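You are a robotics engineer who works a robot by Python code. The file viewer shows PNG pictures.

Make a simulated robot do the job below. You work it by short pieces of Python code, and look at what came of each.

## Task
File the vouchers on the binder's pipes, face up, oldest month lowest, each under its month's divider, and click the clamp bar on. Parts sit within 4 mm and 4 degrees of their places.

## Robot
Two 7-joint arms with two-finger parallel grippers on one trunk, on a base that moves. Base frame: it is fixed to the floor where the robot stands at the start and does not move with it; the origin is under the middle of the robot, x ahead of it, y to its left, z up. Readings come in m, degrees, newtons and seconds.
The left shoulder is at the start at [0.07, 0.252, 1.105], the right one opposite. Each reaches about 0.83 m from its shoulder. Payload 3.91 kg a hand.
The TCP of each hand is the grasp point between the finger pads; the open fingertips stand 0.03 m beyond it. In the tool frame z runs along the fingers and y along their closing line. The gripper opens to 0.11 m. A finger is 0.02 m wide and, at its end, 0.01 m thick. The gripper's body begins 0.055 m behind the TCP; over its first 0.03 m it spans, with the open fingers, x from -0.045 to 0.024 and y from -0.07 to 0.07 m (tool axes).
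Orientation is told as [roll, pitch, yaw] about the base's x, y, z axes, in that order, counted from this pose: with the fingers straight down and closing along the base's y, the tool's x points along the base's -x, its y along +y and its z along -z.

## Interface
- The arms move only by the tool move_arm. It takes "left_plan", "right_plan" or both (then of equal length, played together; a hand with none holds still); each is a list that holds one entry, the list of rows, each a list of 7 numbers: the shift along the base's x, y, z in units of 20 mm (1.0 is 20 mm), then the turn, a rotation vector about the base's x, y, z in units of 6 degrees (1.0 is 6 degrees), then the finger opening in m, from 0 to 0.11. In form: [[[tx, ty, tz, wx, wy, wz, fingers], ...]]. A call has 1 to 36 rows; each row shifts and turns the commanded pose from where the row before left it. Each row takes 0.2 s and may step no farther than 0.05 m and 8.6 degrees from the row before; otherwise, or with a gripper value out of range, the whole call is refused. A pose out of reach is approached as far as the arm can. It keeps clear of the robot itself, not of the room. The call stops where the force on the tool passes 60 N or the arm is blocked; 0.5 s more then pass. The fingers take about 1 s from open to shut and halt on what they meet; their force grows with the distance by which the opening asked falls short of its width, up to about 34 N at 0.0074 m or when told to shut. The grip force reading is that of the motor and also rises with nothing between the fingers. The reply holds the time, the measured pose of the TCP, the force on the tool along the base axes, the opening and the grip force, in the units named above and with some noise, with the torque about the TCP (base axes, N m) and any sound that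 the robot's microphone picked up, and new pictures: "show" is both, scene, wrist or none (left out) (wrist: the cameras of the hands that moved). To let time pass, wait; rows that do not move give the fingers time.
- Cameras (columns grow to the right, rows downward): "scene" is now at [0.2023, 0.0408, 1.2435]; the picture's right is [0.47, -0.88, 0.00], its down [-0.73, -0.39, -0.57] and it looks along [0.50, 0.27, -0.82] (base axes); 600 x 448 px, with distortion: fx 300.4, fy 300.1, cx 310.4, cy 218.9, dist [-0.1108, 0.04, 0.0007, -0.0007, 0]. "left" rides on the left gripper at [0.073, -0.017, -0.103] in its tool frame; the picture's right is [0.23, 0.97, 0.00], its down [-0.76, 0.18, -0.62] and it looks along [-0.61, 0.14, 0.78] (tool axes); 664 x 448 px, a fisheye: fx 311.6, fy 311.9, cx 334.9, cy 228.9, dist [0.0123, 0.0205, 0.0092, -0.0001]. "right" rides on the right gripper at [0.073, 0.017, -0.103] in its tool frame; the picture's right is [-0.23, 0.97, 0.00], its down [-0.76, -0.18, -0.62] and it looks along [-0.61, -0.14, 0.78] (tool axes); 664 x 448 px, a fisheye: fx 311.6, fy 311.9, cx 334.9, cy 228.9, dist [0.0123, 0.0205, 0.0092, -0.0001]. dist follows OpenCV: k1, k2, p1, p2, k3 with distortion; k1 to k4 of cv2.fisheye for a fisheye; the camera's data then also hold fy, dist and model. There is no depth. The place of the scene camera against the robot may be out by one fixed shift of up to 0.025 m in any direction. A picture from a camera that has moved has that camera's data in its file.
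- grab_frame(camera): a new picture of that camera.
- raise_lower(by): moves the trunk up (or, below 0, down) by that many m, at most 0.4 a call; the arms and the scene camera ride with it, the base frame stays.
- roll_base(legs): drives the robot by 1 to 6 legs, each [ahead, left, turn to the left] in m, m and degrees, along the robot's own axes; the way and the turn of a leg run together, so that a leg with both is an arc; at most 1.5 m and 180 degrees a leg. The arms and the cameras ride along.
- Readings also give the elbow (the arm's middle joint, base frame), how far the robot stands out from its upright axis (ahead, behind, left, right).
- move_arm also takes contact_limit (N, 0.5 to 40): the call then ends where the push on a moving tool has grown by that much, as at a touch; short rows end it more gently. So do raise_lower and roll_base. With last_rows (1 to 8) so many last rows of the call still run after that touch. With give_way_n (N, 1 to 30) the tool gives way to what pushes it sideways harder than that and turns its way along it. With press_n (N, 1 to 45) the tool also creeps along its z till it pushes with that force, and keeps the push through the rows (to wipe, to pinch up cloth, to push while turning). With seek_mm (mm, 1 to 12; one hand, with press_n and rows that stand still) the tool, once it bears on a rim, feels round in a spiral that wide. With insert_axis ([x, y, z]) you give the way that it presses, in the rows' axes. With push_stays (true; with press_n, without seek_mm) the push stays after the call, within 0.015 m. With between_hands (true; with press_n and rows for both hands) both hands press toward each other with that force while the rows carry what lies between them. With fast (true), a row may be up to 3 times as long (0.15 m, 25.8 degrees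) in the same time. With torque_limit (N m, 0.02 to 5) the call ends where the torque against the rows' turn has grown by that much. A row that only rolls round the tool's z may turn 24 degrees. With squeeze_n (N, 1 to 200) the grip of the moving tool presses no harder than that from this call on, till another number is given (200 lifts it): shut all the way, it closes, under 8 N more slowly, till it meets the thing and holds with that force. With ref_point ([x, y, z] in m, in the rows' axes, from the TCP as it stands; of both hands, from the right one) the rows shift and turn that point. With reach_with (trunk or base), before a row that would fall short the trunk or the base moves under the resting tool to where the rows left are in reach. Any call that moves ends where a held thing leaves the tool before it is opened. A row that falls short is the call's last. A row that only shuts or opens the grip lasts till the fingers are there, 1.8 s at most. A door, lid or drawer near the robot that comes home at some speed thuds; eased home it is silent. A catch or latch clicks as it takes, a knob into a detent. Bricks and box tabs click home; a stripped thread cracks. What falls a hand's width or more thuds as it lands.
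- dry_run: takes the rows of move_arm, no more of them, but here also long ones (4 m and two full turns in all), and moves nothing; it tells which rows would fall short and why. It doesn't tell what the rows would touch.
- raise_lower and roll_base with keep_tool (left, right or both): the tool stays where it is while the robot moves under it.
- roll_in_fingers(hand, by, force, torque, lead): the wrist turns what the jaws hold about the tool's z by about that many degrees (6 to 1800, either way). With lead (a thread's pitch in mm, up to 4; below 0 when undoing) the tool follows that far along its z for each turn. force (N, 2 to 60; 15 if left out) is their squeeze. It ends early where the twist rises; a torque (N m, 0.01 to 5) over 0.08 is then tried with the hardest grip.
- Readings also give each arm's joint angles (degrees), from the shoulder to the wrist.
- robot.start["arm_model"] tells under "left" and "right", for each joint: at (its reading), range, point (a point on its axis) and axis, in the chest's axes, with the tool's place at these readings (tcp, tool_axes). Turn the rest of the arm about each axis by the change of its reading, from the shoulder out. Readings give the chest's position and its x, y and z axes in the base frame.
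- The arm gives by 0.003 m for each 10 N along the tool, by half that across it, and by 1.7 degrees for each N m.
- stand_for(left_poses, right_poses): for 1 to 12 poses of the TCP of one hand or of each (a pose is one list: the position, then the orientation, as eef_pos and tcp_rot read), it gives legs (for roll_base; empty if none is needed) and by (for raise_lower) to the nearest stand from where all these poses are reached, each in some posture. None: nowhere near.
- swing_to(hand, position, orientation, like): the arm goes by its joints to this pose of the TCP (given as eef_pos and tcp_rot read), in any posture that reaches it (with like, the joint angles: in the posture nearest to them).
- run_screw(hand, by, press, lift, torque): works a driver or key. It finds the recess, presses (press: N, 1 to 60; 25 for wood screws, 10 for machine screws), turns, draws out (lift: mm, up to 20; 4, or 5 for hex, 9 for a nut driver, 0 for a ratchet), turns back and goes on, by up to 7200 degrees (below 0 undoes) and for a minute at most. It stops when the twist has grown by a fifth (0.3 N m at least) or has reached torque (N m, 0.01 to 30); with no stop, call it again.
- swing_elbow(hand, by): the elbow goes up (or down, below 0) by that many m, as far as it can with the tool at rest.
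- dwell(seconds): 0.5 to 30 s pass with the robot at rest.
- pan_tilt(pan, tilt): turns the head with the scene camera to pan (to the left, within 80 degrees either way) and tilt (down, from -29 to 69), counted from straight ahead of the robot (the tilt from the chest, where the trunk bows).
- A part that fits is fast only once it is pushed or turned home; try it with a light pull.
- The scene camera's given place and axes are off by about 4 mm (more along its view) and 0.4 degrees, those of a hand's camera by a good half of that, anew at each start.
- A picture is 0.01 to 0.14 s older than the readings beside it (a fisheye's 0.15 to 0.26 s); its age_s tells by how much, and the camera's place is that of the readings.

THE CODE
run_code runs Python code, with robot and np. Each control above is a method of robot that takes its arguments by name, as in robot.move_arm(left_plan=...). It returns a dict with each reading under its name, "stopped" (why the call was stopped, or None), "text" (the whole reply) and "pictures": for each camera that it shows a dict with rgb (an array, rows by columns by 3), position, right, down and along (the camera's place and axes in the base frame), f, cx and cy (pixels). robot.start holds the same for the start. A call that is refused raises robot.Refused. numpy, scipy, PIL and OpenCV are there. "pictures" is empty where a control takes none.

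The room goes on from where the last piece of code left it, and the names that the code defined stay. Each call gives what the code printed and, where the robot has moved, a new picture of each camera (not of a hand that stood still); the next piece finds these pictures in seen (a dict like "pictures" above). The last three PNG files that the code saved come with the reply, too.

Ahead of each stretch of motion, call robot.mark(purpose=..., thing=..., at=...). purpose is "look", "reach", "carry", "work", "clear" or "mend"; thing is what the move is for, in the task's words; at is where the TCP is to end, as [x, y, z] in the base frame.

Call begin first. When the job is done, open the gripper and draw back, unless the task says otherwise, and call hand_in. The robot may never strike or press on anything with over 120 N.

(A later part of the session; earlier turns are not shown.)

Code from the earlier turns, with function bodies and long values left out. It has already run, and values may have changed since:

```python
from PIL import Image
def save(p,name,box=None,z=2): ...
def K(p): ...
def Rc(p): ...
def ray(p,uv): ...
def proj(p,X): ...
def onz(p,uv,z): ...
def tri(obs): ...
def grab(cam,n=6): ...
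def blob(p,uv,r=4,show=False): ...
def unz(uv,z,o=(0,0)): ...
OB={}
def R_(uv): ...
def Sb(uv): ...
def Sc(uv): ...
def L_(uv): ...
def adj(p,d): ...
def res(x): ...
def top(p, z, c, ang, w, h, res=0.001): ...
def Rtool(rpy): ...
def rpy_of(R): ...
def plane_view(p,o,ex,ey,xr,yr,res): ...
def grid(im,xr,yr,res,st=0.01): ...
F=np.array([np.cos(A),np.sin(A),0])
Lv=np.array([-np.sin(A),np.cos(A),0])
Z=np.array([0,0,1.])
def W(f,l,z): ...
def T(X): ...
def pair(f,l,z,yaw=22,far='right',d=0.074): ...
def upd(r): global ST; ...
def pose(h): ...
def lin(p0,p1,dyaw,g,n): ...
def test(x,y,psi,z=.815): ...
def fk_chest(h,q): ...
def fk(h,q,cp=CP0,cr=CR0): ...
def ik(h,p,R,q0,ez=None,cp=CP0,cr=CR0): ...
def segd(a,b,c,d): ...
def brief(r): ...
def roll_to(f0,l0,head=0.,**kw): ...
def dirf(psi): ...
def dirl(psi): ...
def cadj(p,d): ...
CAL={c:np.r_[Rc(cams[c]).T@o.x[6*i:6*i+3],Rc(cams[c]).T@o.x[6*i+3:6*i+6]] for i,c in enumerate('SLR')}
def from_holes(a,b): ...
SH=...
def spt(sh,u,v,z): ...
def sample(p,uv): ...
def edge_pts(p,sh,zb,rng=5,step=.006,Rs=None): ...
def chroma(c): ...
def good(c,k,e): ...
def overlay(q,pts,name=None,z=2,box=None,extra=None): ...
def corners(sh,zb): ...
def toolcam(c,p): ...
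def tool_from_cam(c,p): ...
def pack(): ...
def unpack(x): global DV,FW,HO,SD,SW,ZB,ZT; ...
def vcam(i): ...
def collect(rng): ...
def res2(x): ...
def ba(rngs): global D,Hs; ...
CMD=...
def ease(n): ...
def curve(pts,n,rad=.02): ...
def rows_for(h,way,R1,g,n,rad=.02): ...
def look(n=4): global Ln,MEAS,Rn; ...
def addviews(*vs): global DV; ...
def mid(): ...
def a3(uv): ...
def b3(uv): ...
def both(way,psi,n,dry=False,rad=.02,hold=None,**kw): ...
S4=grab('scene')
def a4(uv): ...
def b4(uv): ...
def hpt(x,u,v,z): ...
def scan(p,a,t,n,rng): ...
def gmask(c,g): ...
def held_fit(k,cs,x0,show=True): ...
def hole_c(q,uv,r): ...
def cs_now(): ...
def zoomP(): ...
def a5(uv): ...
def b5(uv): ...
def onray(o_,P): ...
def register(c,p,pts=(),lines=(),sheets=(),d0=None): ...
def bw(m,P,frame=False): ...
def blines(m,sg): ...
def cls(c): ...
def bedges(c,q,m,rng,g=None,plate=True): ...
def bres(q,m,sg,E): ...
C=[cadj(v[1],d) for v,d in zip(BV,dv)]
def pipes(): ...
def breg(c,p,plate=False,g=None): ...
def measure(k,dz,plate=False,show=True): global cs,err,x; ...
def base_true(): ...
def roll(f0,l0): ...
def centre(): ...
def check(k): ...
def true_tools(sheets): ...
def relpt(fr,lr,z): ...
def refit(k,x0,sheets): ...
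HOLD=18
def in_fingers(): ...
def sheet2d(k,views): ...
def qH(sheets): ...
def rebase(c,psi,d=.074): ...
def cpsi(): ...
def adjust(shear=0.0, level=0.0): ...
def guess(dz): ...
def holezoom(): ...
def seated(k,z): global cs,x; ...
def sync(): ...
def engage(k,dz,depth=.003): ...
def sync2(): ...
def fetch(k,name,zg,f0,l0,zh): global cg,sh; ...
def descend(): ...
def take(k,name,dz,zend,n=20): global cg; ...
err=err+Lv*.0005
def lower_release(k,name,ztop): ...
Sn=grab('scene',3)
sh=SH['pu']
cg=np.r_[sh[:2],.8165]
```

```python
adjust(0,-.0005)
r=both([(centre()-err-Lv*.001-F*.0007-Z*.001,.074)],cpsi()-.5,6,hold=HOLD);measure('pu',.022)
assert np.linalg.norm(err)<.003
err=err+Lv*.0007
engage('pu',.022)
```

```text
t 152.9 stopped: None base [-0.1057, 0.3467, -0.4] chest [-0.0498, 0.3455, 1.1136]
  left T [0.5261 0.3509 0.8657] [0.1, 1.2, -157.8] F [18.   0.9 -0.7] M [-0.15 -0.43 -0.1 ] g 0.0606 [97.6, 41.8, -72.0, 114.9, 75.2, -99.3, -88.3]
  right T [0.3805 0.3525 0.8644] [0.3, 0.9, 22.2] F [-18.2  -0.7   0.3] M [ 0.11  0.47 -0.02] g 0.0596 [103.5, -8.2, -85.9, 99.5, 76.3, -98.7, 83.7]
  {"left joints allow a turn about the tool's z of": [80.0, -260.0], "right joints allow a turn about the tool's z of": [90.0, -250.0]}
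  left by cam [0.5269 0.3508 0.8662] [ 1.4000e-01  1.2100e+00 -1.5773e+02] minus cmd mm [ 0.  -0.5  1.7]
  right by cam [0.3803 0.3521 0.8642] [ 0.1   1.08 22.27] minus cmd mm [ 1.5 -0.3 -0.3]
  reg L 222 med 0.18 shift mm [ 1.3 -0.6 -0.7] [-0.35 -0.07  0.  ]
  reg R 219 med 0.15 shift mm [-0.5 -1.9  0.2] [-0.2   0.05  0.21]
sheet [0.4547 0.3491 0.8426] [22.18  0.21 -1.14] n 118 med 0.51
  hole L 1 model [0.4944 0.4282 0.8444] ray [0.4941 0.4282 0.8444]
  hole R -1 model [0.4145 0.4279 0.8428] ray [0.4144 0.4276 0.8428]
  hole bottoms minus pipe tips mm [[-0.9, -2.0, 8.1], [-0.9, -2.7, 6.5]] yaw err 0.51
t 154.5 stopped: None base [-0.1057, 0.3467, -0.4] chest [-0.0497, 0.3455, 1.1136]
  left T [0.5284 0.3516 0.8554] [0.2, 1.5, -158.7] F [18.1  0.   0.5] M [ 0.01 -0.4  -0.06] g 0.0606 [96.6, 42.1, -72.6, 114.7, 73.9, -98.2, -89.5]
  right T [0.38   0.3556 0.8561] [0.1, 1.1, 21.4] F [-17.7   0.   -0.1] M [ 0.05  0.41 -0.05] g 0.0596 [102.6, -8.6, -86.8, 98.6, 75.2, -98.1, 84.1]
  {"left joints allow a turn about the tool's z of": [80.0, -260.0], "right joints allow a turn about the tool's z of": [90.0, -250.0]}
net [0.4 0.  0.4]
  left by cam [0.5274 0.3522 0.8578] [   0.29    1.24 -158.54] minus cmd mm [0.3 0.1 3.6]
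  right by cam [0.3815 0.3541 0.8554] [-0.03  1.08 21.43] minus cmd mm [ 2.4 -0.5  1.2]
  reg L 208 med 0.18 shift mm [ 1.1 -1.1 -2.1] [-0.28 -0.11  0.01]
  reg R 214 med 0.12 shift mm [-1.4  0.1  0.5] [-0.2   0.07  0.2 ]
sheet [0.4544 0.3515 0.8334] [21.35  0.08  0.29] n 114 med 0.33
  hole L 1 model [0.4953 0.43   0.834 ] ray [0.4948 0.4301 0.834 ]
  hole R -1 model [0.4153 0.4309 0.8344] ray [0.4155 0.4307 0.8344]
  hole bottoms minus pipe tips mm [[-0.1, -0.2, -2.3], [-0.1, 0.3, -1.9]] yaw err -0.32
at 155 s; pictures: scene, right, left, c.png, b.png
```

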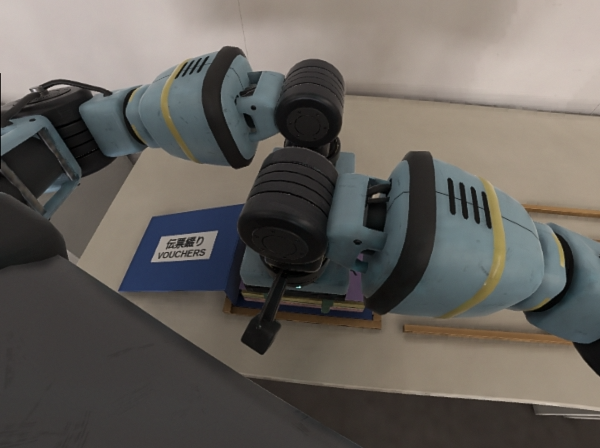

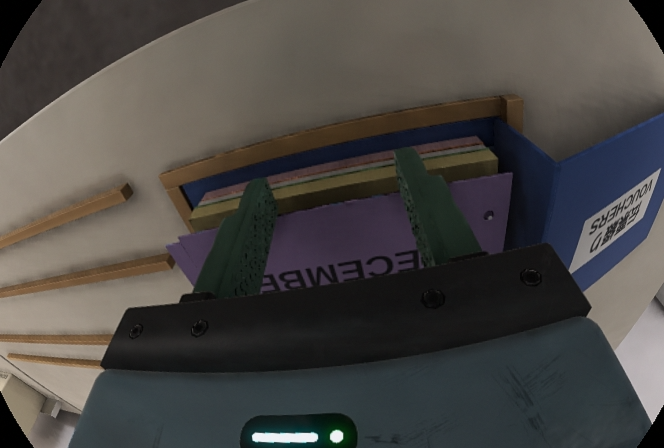

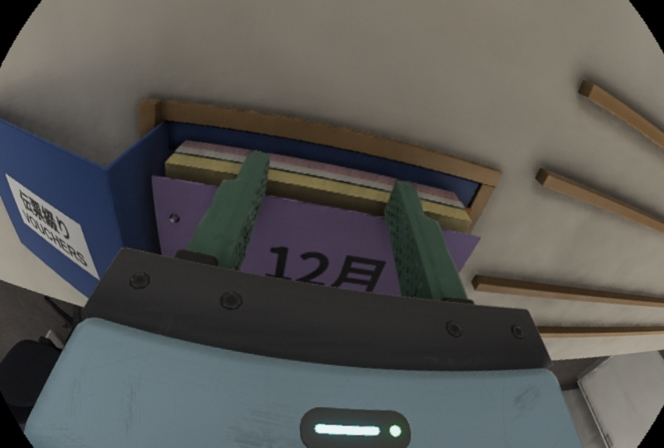

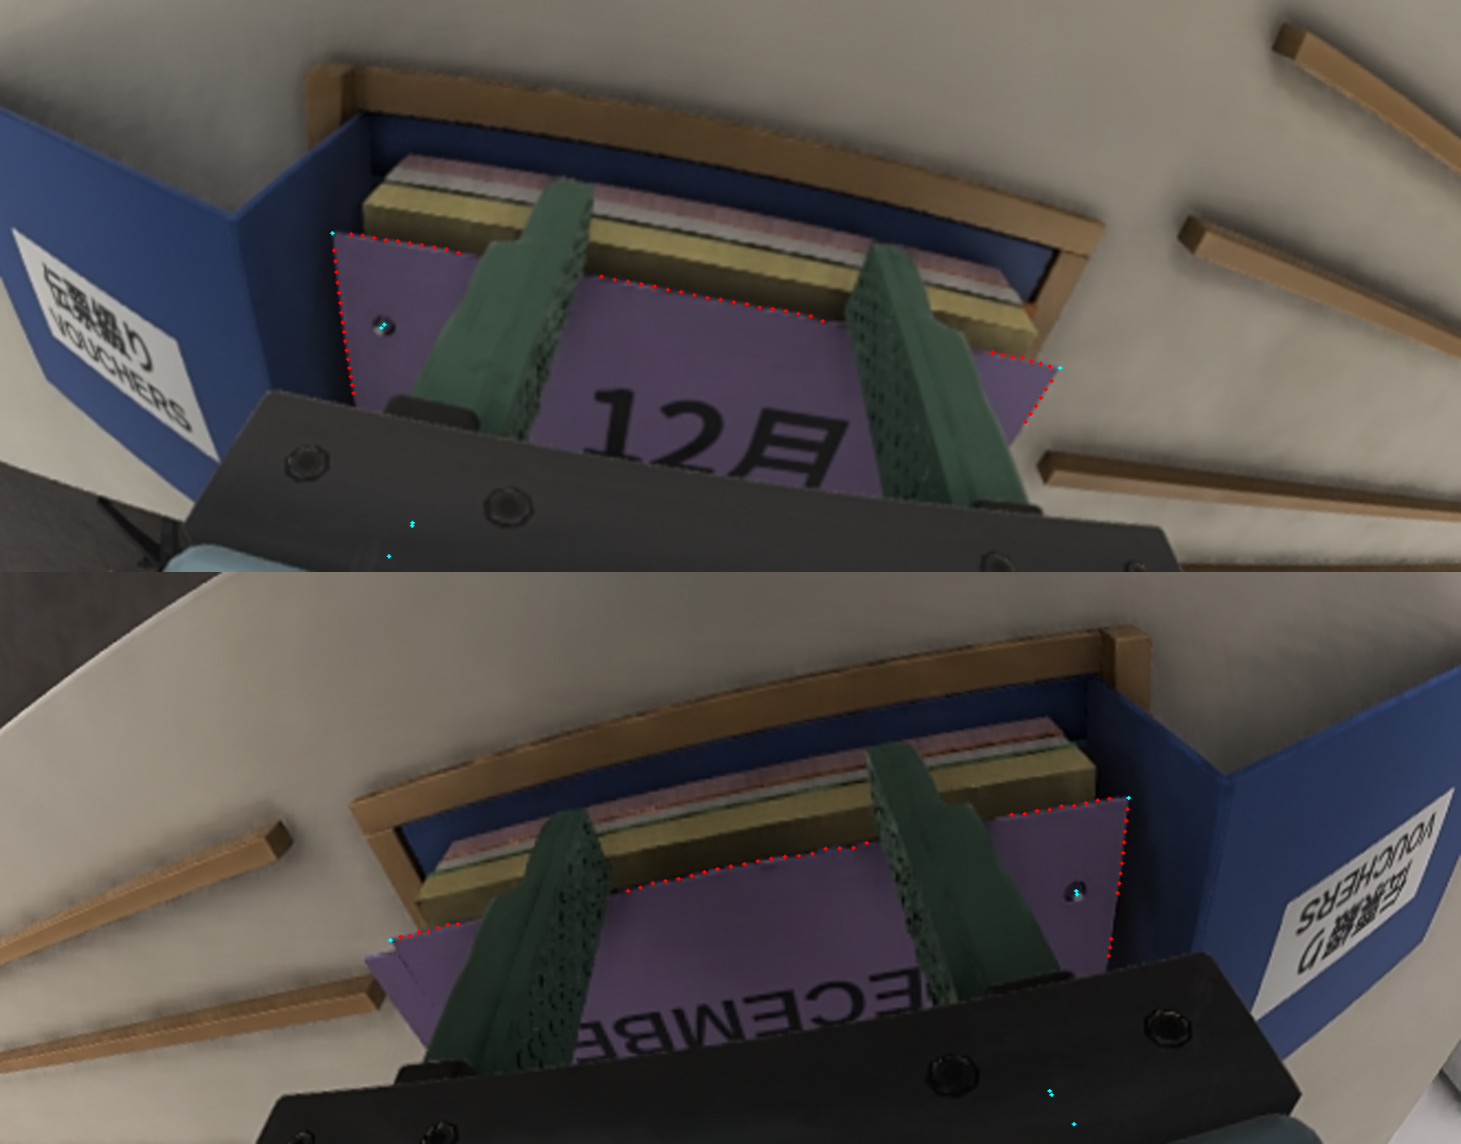

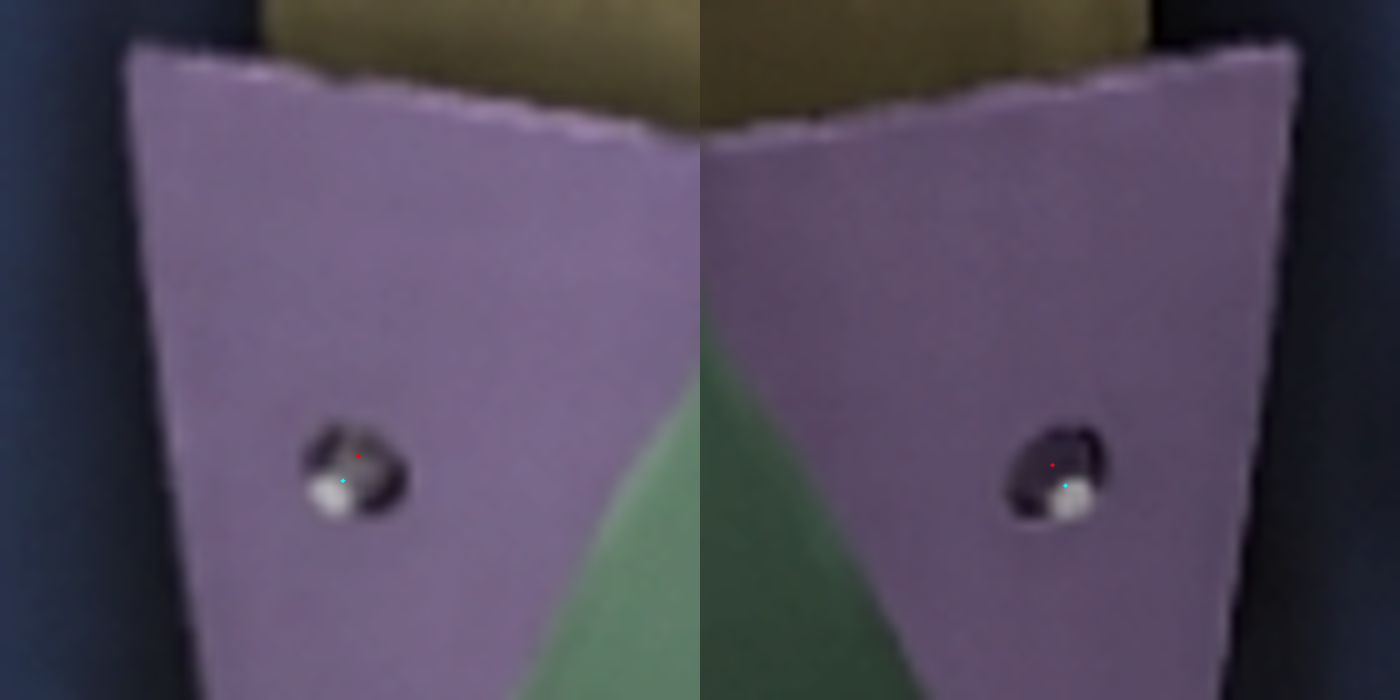

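```python
lower_release('pu','December divider',.8172)
for k in('bar_h1','bar_h2','bar_top'):
    X,e=tri([(C[0],OB[k][0]),(C[1],OB[k][1])]);print(k,T(X).round(4),e)
save(S4,'a.png',(165,105,235,150),14)
```

```text
t 155.5 stopped: None base [-0.1057, 0.3467, -0.4] chest [-0.0497, 0.3456, 1.1136]
  left T [0.5271 0.3514 0.8483] [0.2, 1.4, -158.7] F [17.6 -1.1 -0.8] M [-0.01 -0.45 -0.06] g 0.0606 [95.9, 42.1, -73.0, 114.4, 73.1, -97.5, -89.8]
  right T [0.3806 0.3559 0.8477] [0.1, 1.1, 21.4] F [-17.4   0.5  -0.2] M [-0.    0.44 -0.05] g 0.0596 [101.9, -8.5, -87.5, 98.3, 74.5, -97.5, 83.9]
  {"left joints allow a turn about the tool's z of": [80.0, -270.0], "right joints allow a turn about the tool's z of": [90.0, -250.0]}
net [ 0.2210309  -0.52071618 -1.        ]
t 156.6 stopped: None base [-0.1057, 0.3467, -0.4] chest [-0.0497, 0.3456, 1.1136]
  left T [0.5333 0.3514 0.8468] [0.0, 0.0, -159.0] F [-0.5  0.9 -0.3] M [-0.06  0.    0.  ] g 0.0602 [95.9, 41.8, -72.8, 112.4, 74.3, -97.3, -91.6]
  right T [0.3752 0.3545 0.8485] [0.0, -0.2, 21.1] F [-0.2  0.5 -0.2] M [0.   0.01 0.03] g 0.0597 [101.8, -8.0, -87.8, 100.5, 73.3, -97.6, 85.8]
  {"left joints allow a turn about the tool's z of": [80.0, -270.0], "right joints allow a turn about the tool's z of": [90.0, -260.0]}
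  left by cam [0.5332 0.3516 0.8485] [ 1.2000e-01 -1.2000e-01 -1.5884e+02] minus cmd mm [-6.  -0.3  1.9]
  right by cam [0.3762 0.3539 0.8479] [-0.1  -0.24 21.05] minus cmd mm [ 9.  -0.8  1.4]
  reg L 198 med 0.18 shift mm [-0.4 -0.6 -1.8] [-0.22 -0.07  0.03]
  reg R 193 med 0.15 shift mm [-0.4 -1.  -0.2] [-0.1   0.09  0.2 ]
sheet [0.4545 0.3512 0.8181] [21.31  0.18 -0.92] n 97 med 0.29
  hole L 1 model [0.4954 0.4296 0.8196] ray [0.4933 0.4297 0.8196]
bar_h1 [0.7838 0.6073 0.7917] [0.66, 0.66]
bar_h2 [0.7906 0.6872 0.7906] [0.46, 0.46]
bar_top [0.7897 0.6259 0.8071] [0.37, 0.37]
at 157 s; pictures: scene, right, left, c.png, a.png
```

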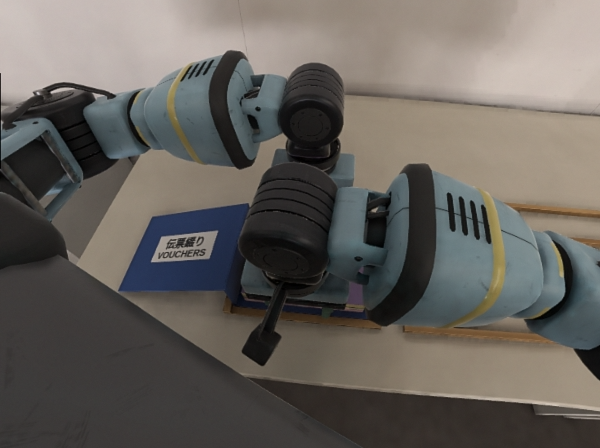

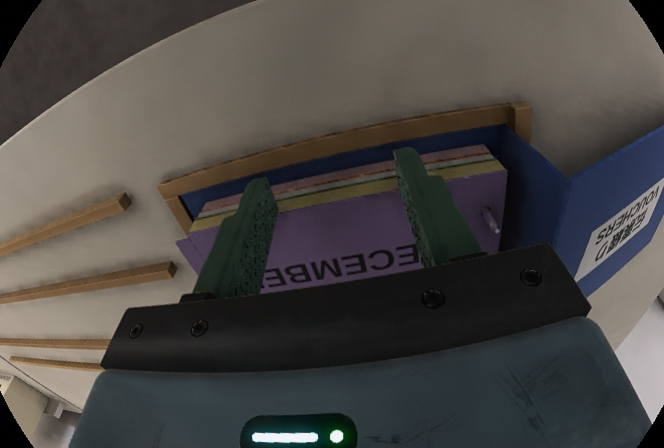

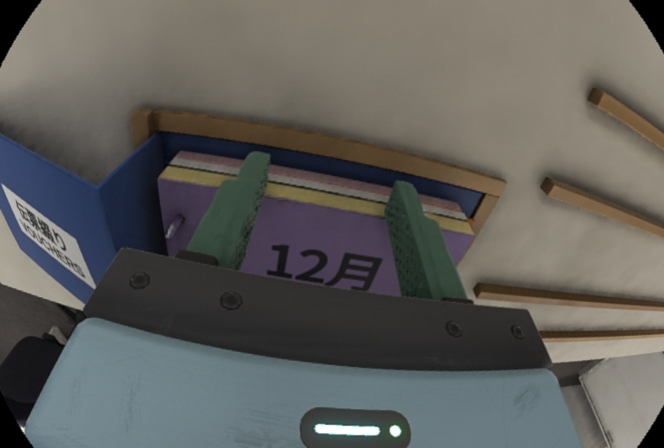

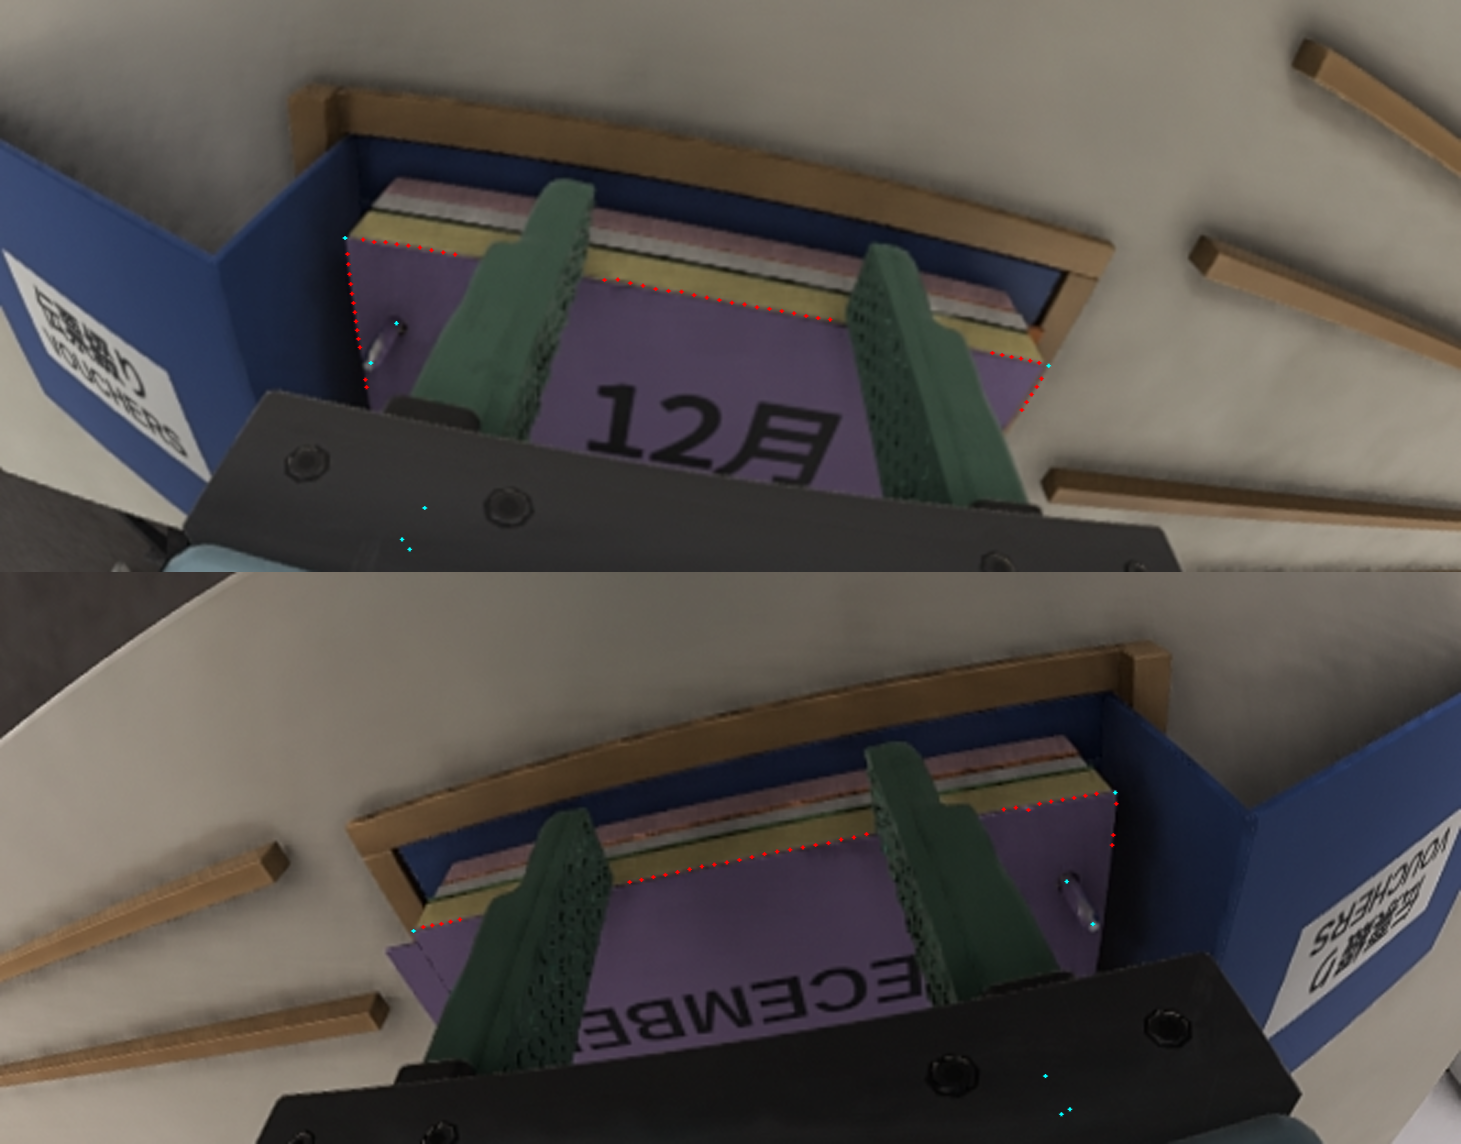

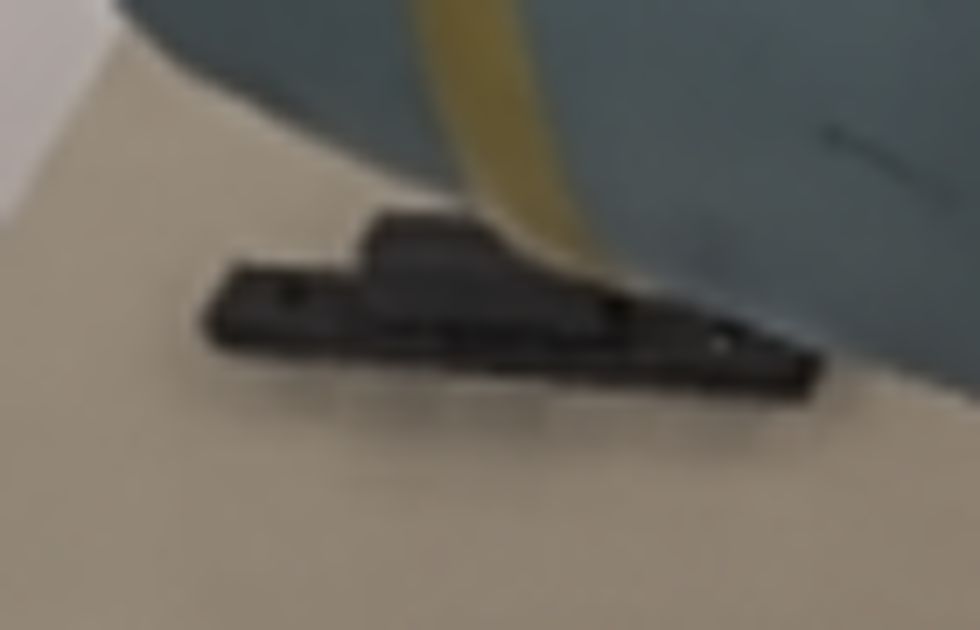

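```python
sync2()
bar=W(.7872,.6472,0);byaw=107.1-180
def one(plans,n,dry=False,rad=.02,**kw):
    pl={h+'_plan':[rows_for(h,w,R,g,n,rad)] for h,(w,R,g) in plans.items()}
    if dry: return robot.dry_run(**pl)['text']
    r=robot.move_arm(**pl,**kw);brief(r)
    for h,(w,R,g) in plans.items(): CMD[h]=(np.array(w[-1]),R)
    return r
park=W(.35,.22,.885)
q=cadj(toolcam('R',Rn),CAL['R']);Rp=Rtool([0,0,21.5]);uv=proj(q,(np.vstack([pipes()[3]+Z*dz for dz in(-.015,0,.012)])-park)@Rp);print(uv.round(),[gmask('R',.06)[int(v),int(u)] for u,v in uv])
pl={'left':([CMD['left'][0]+Z*.045+F*.02,bar+Z*.865],Rtool([0,0,byaw]),.045),'right':([CMD['right'][0]+Z*.035-F*.005,park],Rp,.06)}
print(one(pl,14,dry=True))
pl2=dict(pl);pl2['left']=(pl['left'][0]+[bar+Z*.815],*pl['left'][1:]);print(one(pl2,18,dry=True))
```

```text
[[610. 183.]
 [622. 194.]
 [632. 203.]] [np.uint8(0), np.uint8(0), np.uint8(0)]
every row is in reach
every row is in reach
at 157 s; pictures: scene
```

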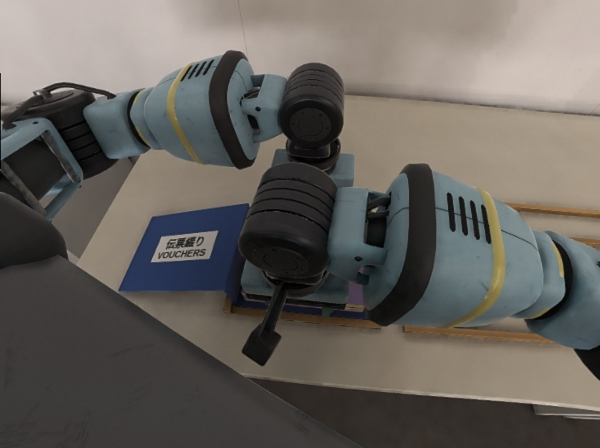

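```python
robot.mark(purpose='reach',thing='clamp bar',at=list(map(float,bar+Z*.82)))
r=one(pl,14);look(8);Sn=grab('scene',8)
save(np.clip(Ln['rgb']*1.5,0,255).astype(np.uint8),'a.png',(200,60,460,310),5);save(np.clip(Sn['rgb']*1.5,0,255).astype(np.uint8),'b.png',(130,60,400,330),5)
```

```text
t 159.8 stopped: None base [-0.1057, 0.3467, -0.4] chest [-0.0502, 0.3445, 1.1131]
  left T [0.7857 0.6444 0.862 ] [-0.3, 0.0, -72.9] F [ 0.2  0.8 -0.2] M [0.   0.   0.03] g 0.0453 [100.6, 52.9, -61.8, 52.2, 73.3, -93.2, -76.6]
  right T [0.348  0.2192 0.8861] [0.1, -0.3, 21.5] F [-0.4  0.7  0.5] M [0.   0.   0.01] g 0.0597 [107.0, 15.7, -83.9, 121.5, 80.7, -98.3, 82.6]
  {"left joints allow a turn about the tool's z of": [90.0, -250.0], "right joints allow a turn about the tool's z of": [90.0, -250.0]}
  left by cam [0.7869 0.6452 0.8641] [ -0.15  -0.11 -72.91] minus cmd mm [-0.3 -2.  -0.9]
  right by cam [0.3492 0.2182 0.885 ] [ 0.14 -0.27 21.62] minus cmd mm [-0.8 -1.8  0. ]
at 160 s; pictures: scene, right, left, a.png, b.png
```

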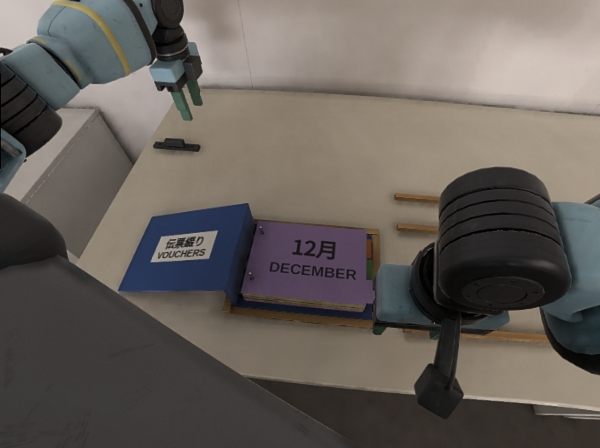

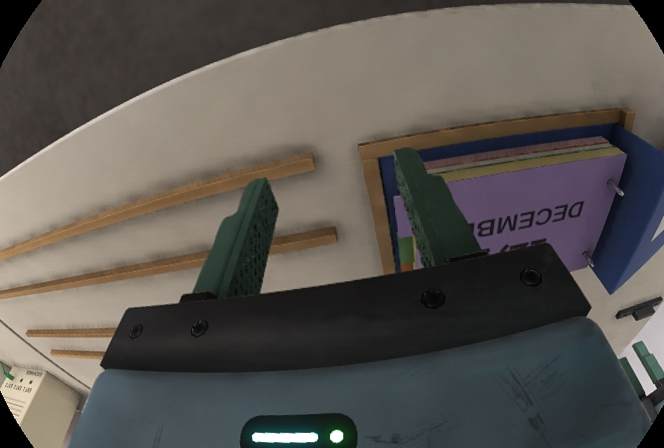

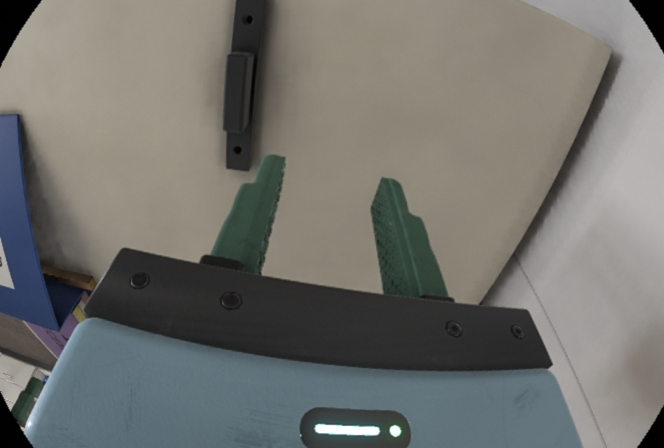

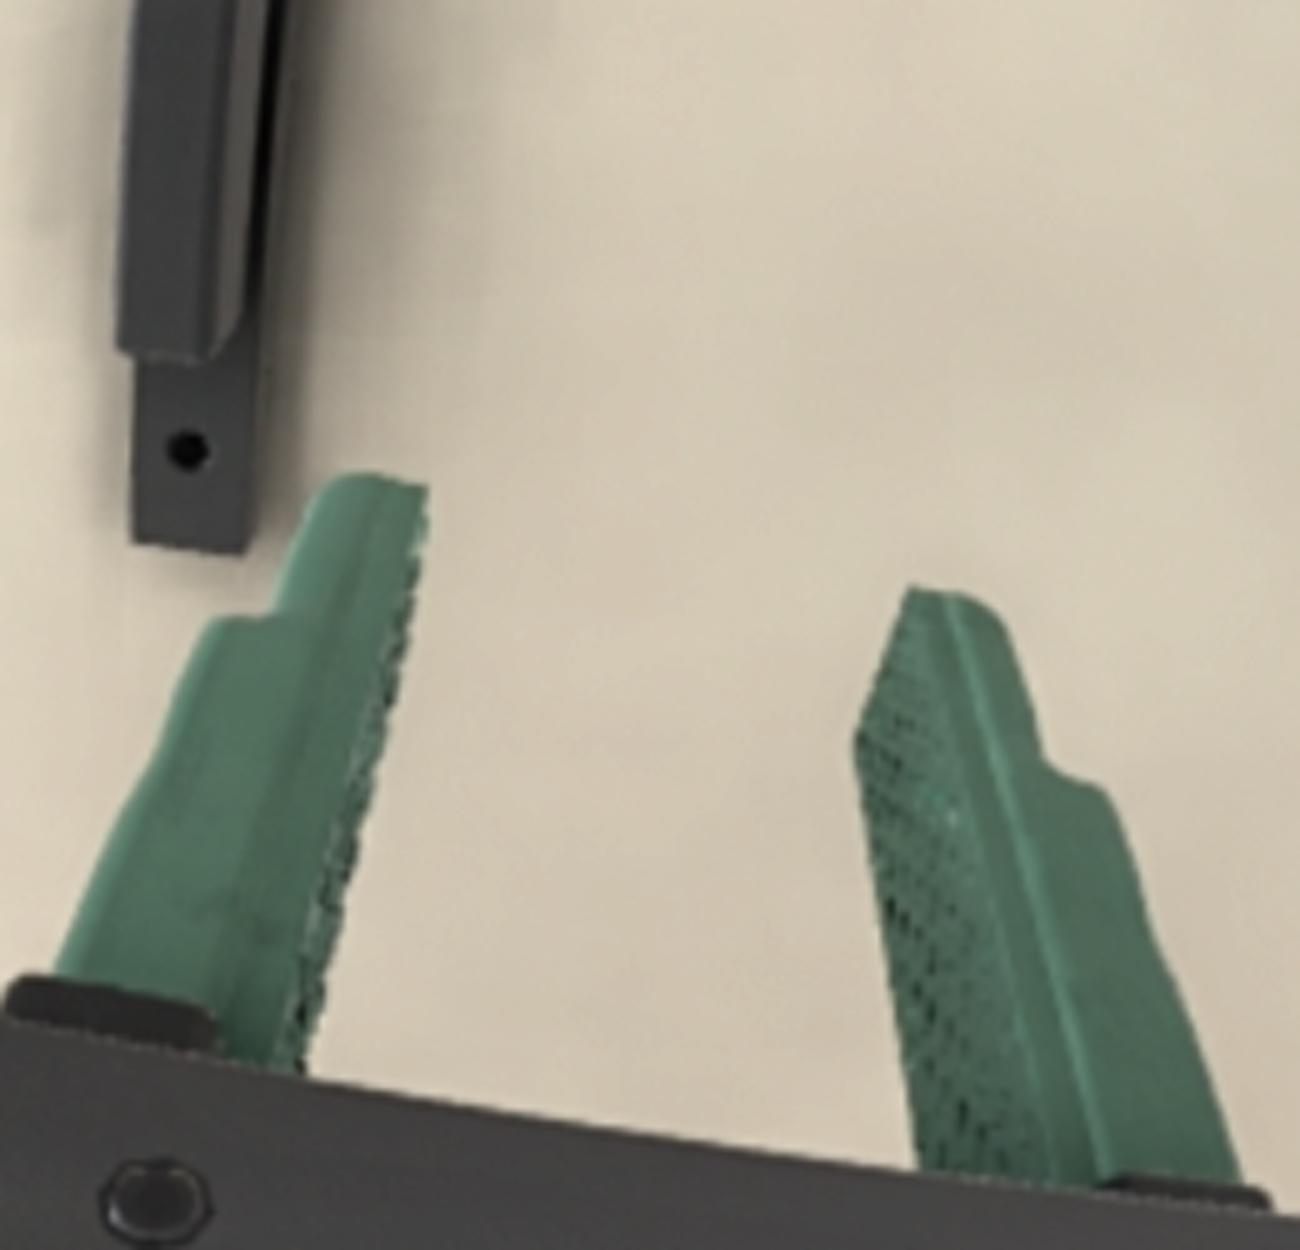

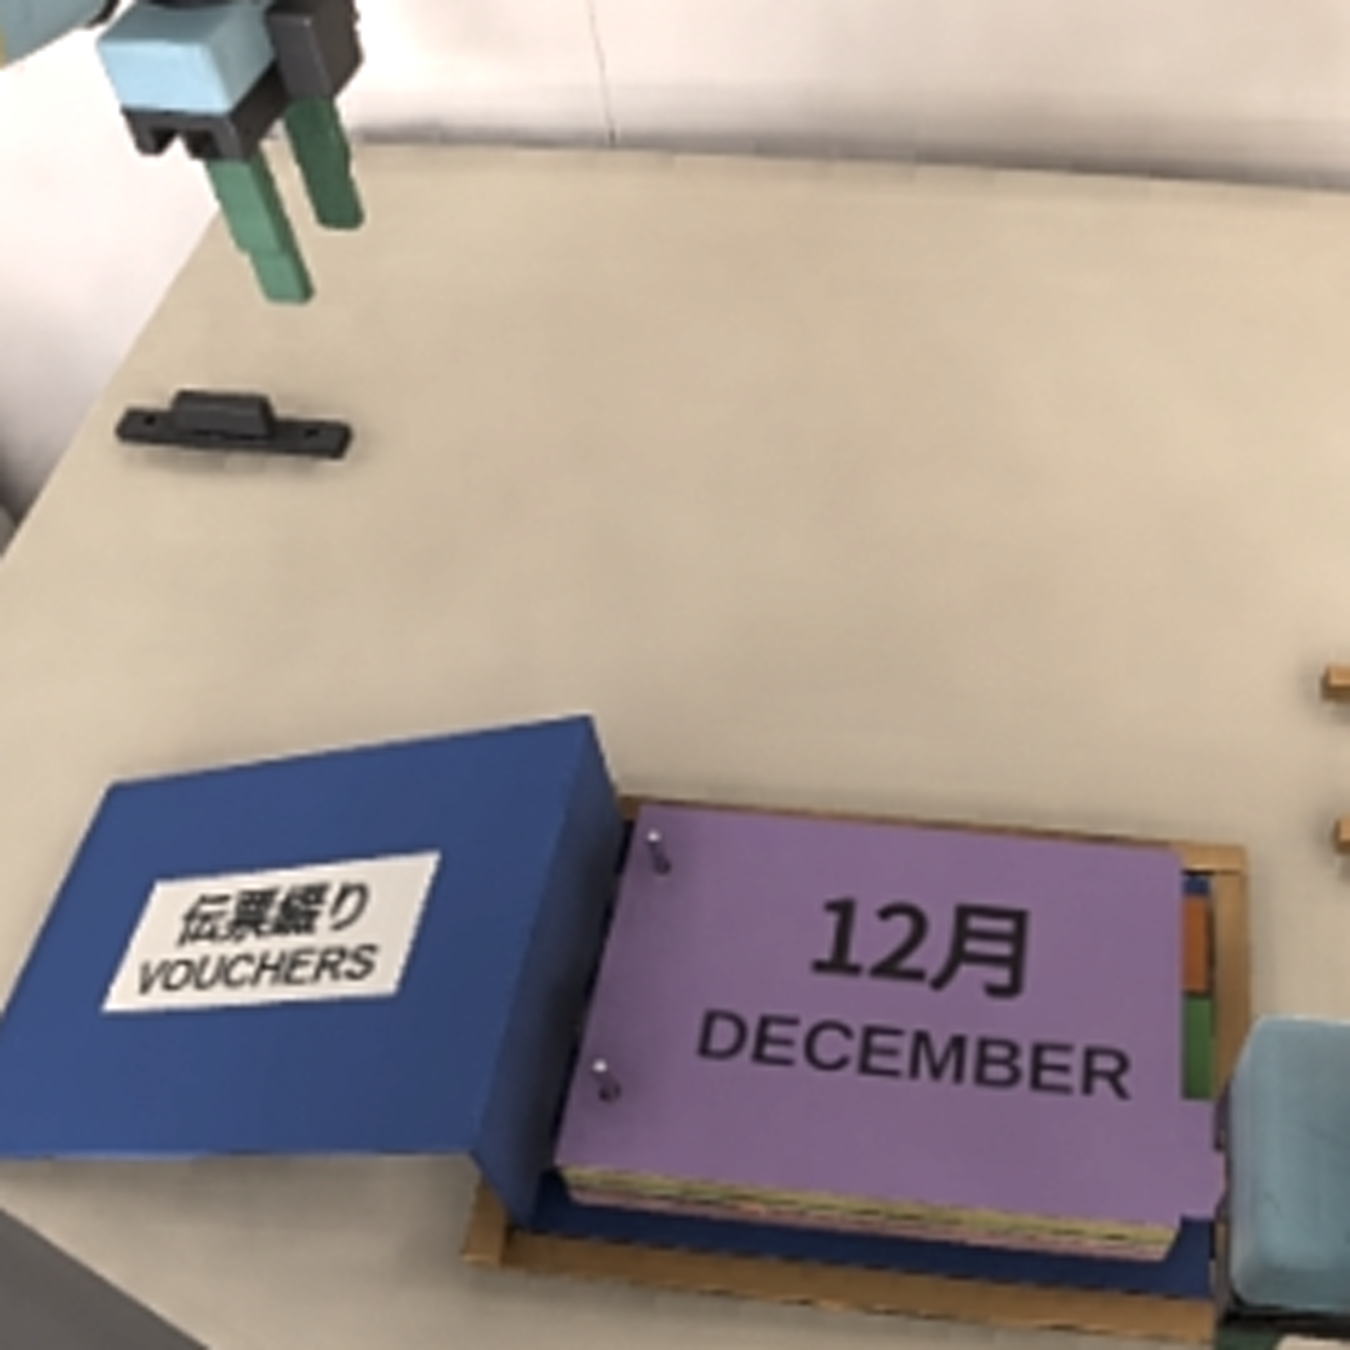

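```python
qS=breg('S',Sn);qL=cadj(Ln,CAL['L']+[0,0,0,-.003,0,0])
h1=tri([(qL,hole_c(qL,(248,19),8)),(qS,unz((311,434),5,(130,60)))]);h2=tri([(qL,hole_c(qL,(237,150),7)),(qS,unz((149,420),5,(130,60)))])
print(T(h1[0]),h1[1],T(h2[0]),h2[1],np.linalg.norm(h1[0]-h2[0]))
print('at 38 s',T(onz(vcam(16),[unz((293,293),14,(165,105)),unz((727,335),14,(165,105))],.79)))
bc=(h1[0]+h2[0])/2;d=h2[0]-h1[0];ba_=np.degrees(np.arctan2(d[1],d[0]));print(T(bc),ba_)
def br(q,k=1.6): q=dict(q);q['rgb']=np.clip(q['rgb']*k,0,255).astype(np.uint8);return q
a=((-.07,.07),(-.025,.025),.0001)
im1=grid(plane_view(br(qL),bc,dirf(ba_),dirl(ba_),*a),*a,st=.005)
im2=grid(plane_view(br(qS),bc+dirl(ba_)*.006,dirf(ba_),-Z,*a),*a,st=.005)
Image.fromarray(np.vstack([im1,im2])).save('a.png');save(br(Ln),'b.png',(190,0,300,180),7);save(br(Rn),'c.png',(604,285,664,330),14)
```

```text
reg S 183 med 0.22 shift mm [ 0.1 -0.1 -0.8] [0.08 0.04 0.01]
[0.74066322 0.68709878 0.76037414] [30.53, 30.53] [0.71727765 0.6729034  0.82123215] [30.16, 30.16] 0.06672398994281754
at 38 s [[0.79161703 0.68955015 0.79      ]
 [0.78481242 0.60966673 0.79      ]]
[0.72897044 0.68000109 0.79080315] -126.74164943948374
at 160 s; pictures: a.png, b.png, c.png
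```

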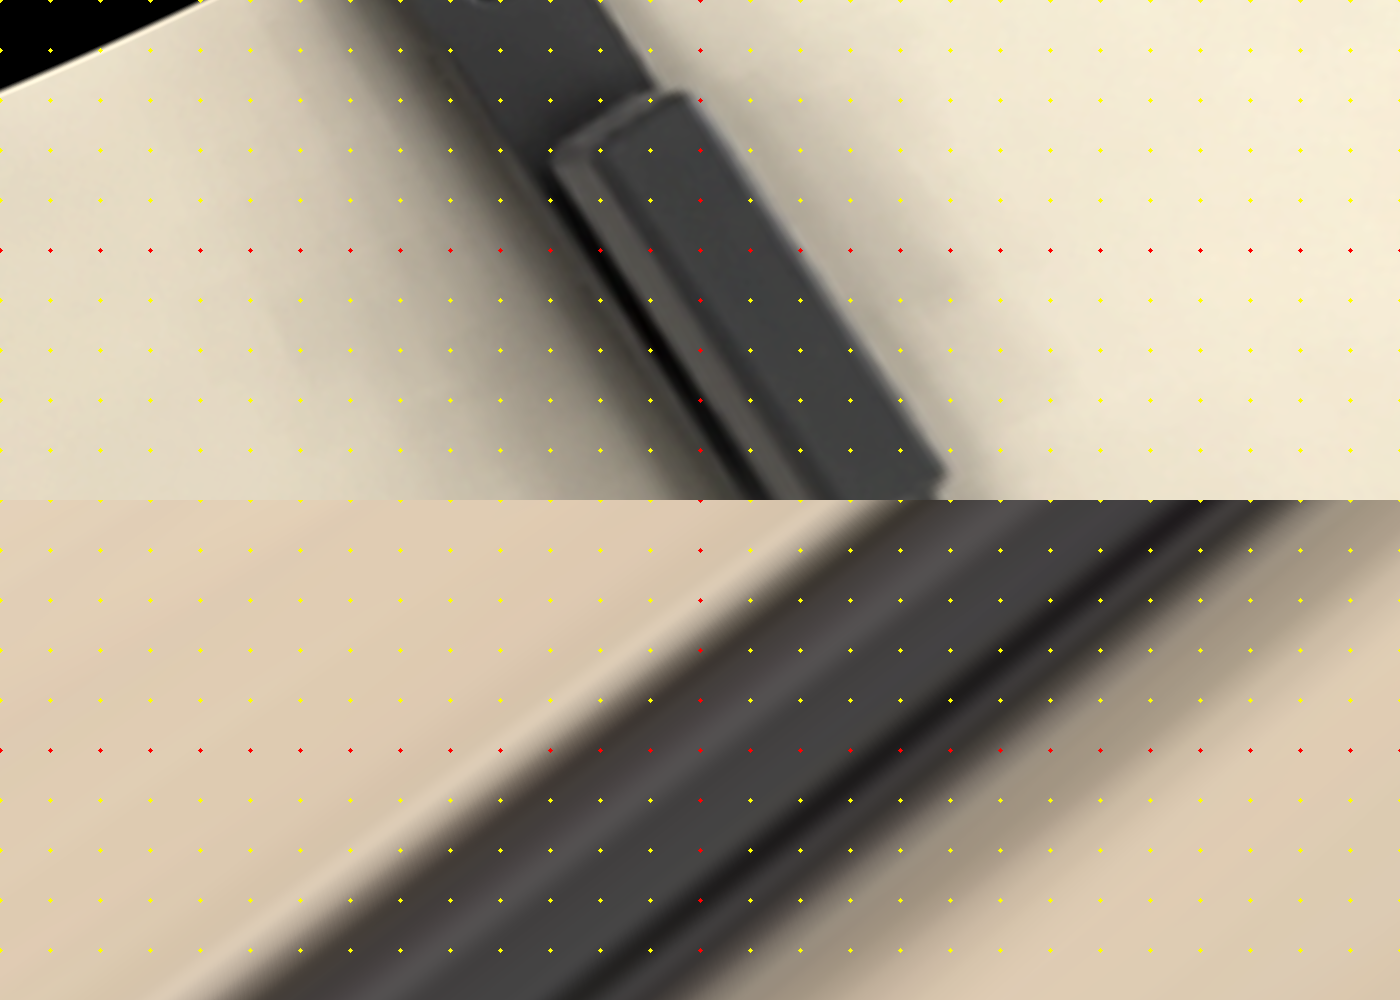

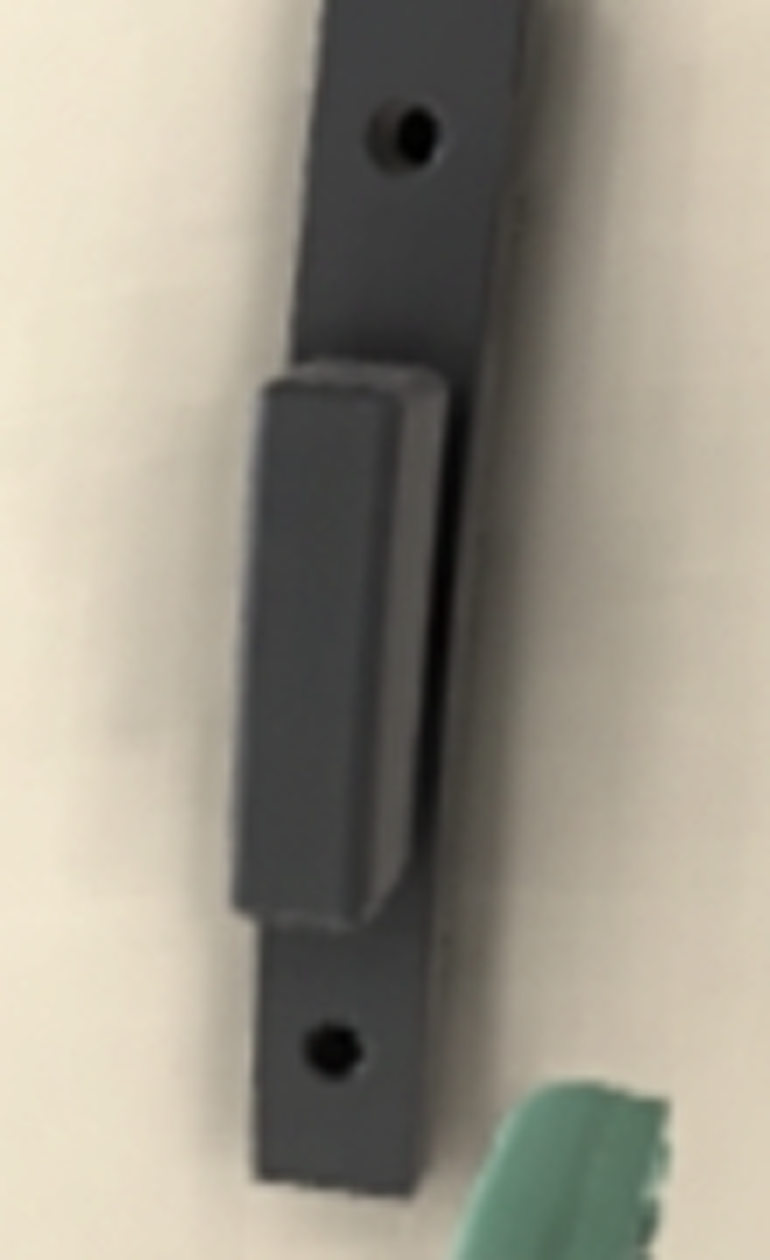

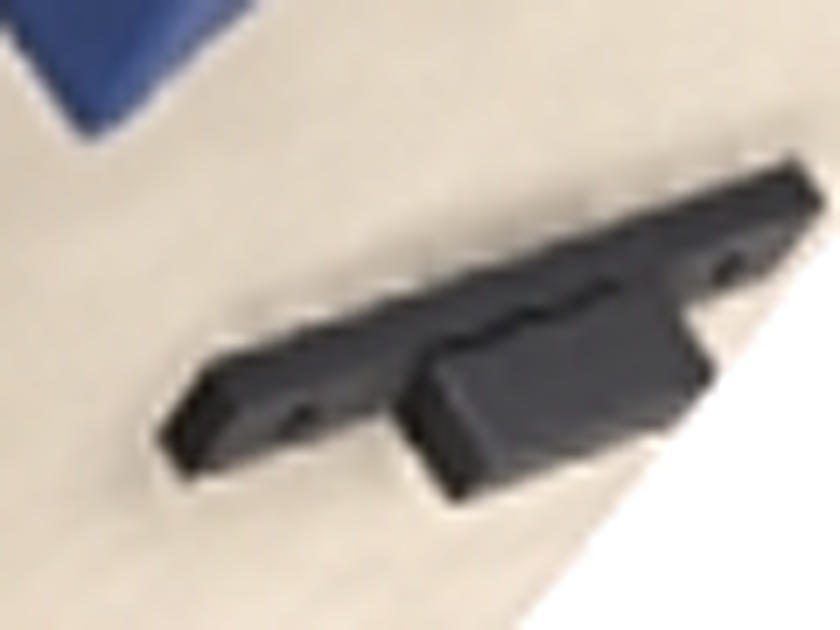

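```python
qR=breg('R',Rn)
h1=tri([(qL,unz((333,1050),7,(190,0))),(qS,unz((311,434),5,(130,60))),(qR,unz((300,418),14,(604,285)))]);h2=tri([(qL,unz((403,137),7,(190,0))),(qS,unz((149,420),5,(130,60))),(qR,unz((733,265),14,(604,285)))])
print(T(h1[0]),h1[1],T(h2[0]),h2[1],np.linalg.norm(h1[0]-h2[0]))
zb_=(h1[0][2]+h2[0][2])/2;hh=onz(qL,[unz((333,1050),7,(190,0)),unz((403,137),7,(190,0))],zb_)
bc=hh.mean(0);d=hh[1]-hh[0];ba_=np.degrees(np.arctan2(d[1],d[0]));print(T(bc),ba_,np.linalg.norm(d))
im1=grid(plane_view(br(qL),bc,dirf(ba_),dirl(ba_),*a),*a,st=.005)
a2=((-.07,.07),(-.035,.015),.0001)
im2=grid(plane_view(br(qS),bc+dirl(ba_)*.006,dirf(ba_),-Z,*a2),*a2,st=.005);im3=grid(plane_view(br(qR),bc+dirl(ba_)*.006,dirf(ba_),-Z,*a2),*a2,st=.005)
Image.fromarray(np.vstack([im1,im2,im3])).save('a.png')
```

```text
reg R 94 med 0.21 shift mm [-0.4  1.1 -1.1] [-0.2  -0.01  0.16]
[0.72717515 0.63566315 0.78940959] [1.74, 5.66, 3.95] [0.7310241  0.71597513 0.78939804] [1.65, 5.3, 3.83] 0.08040416767352097
[0.730233   0.67452918 0.78940381] 109.29293976570985 0.08047915963797425
at 160 s; pictures: a.png
```

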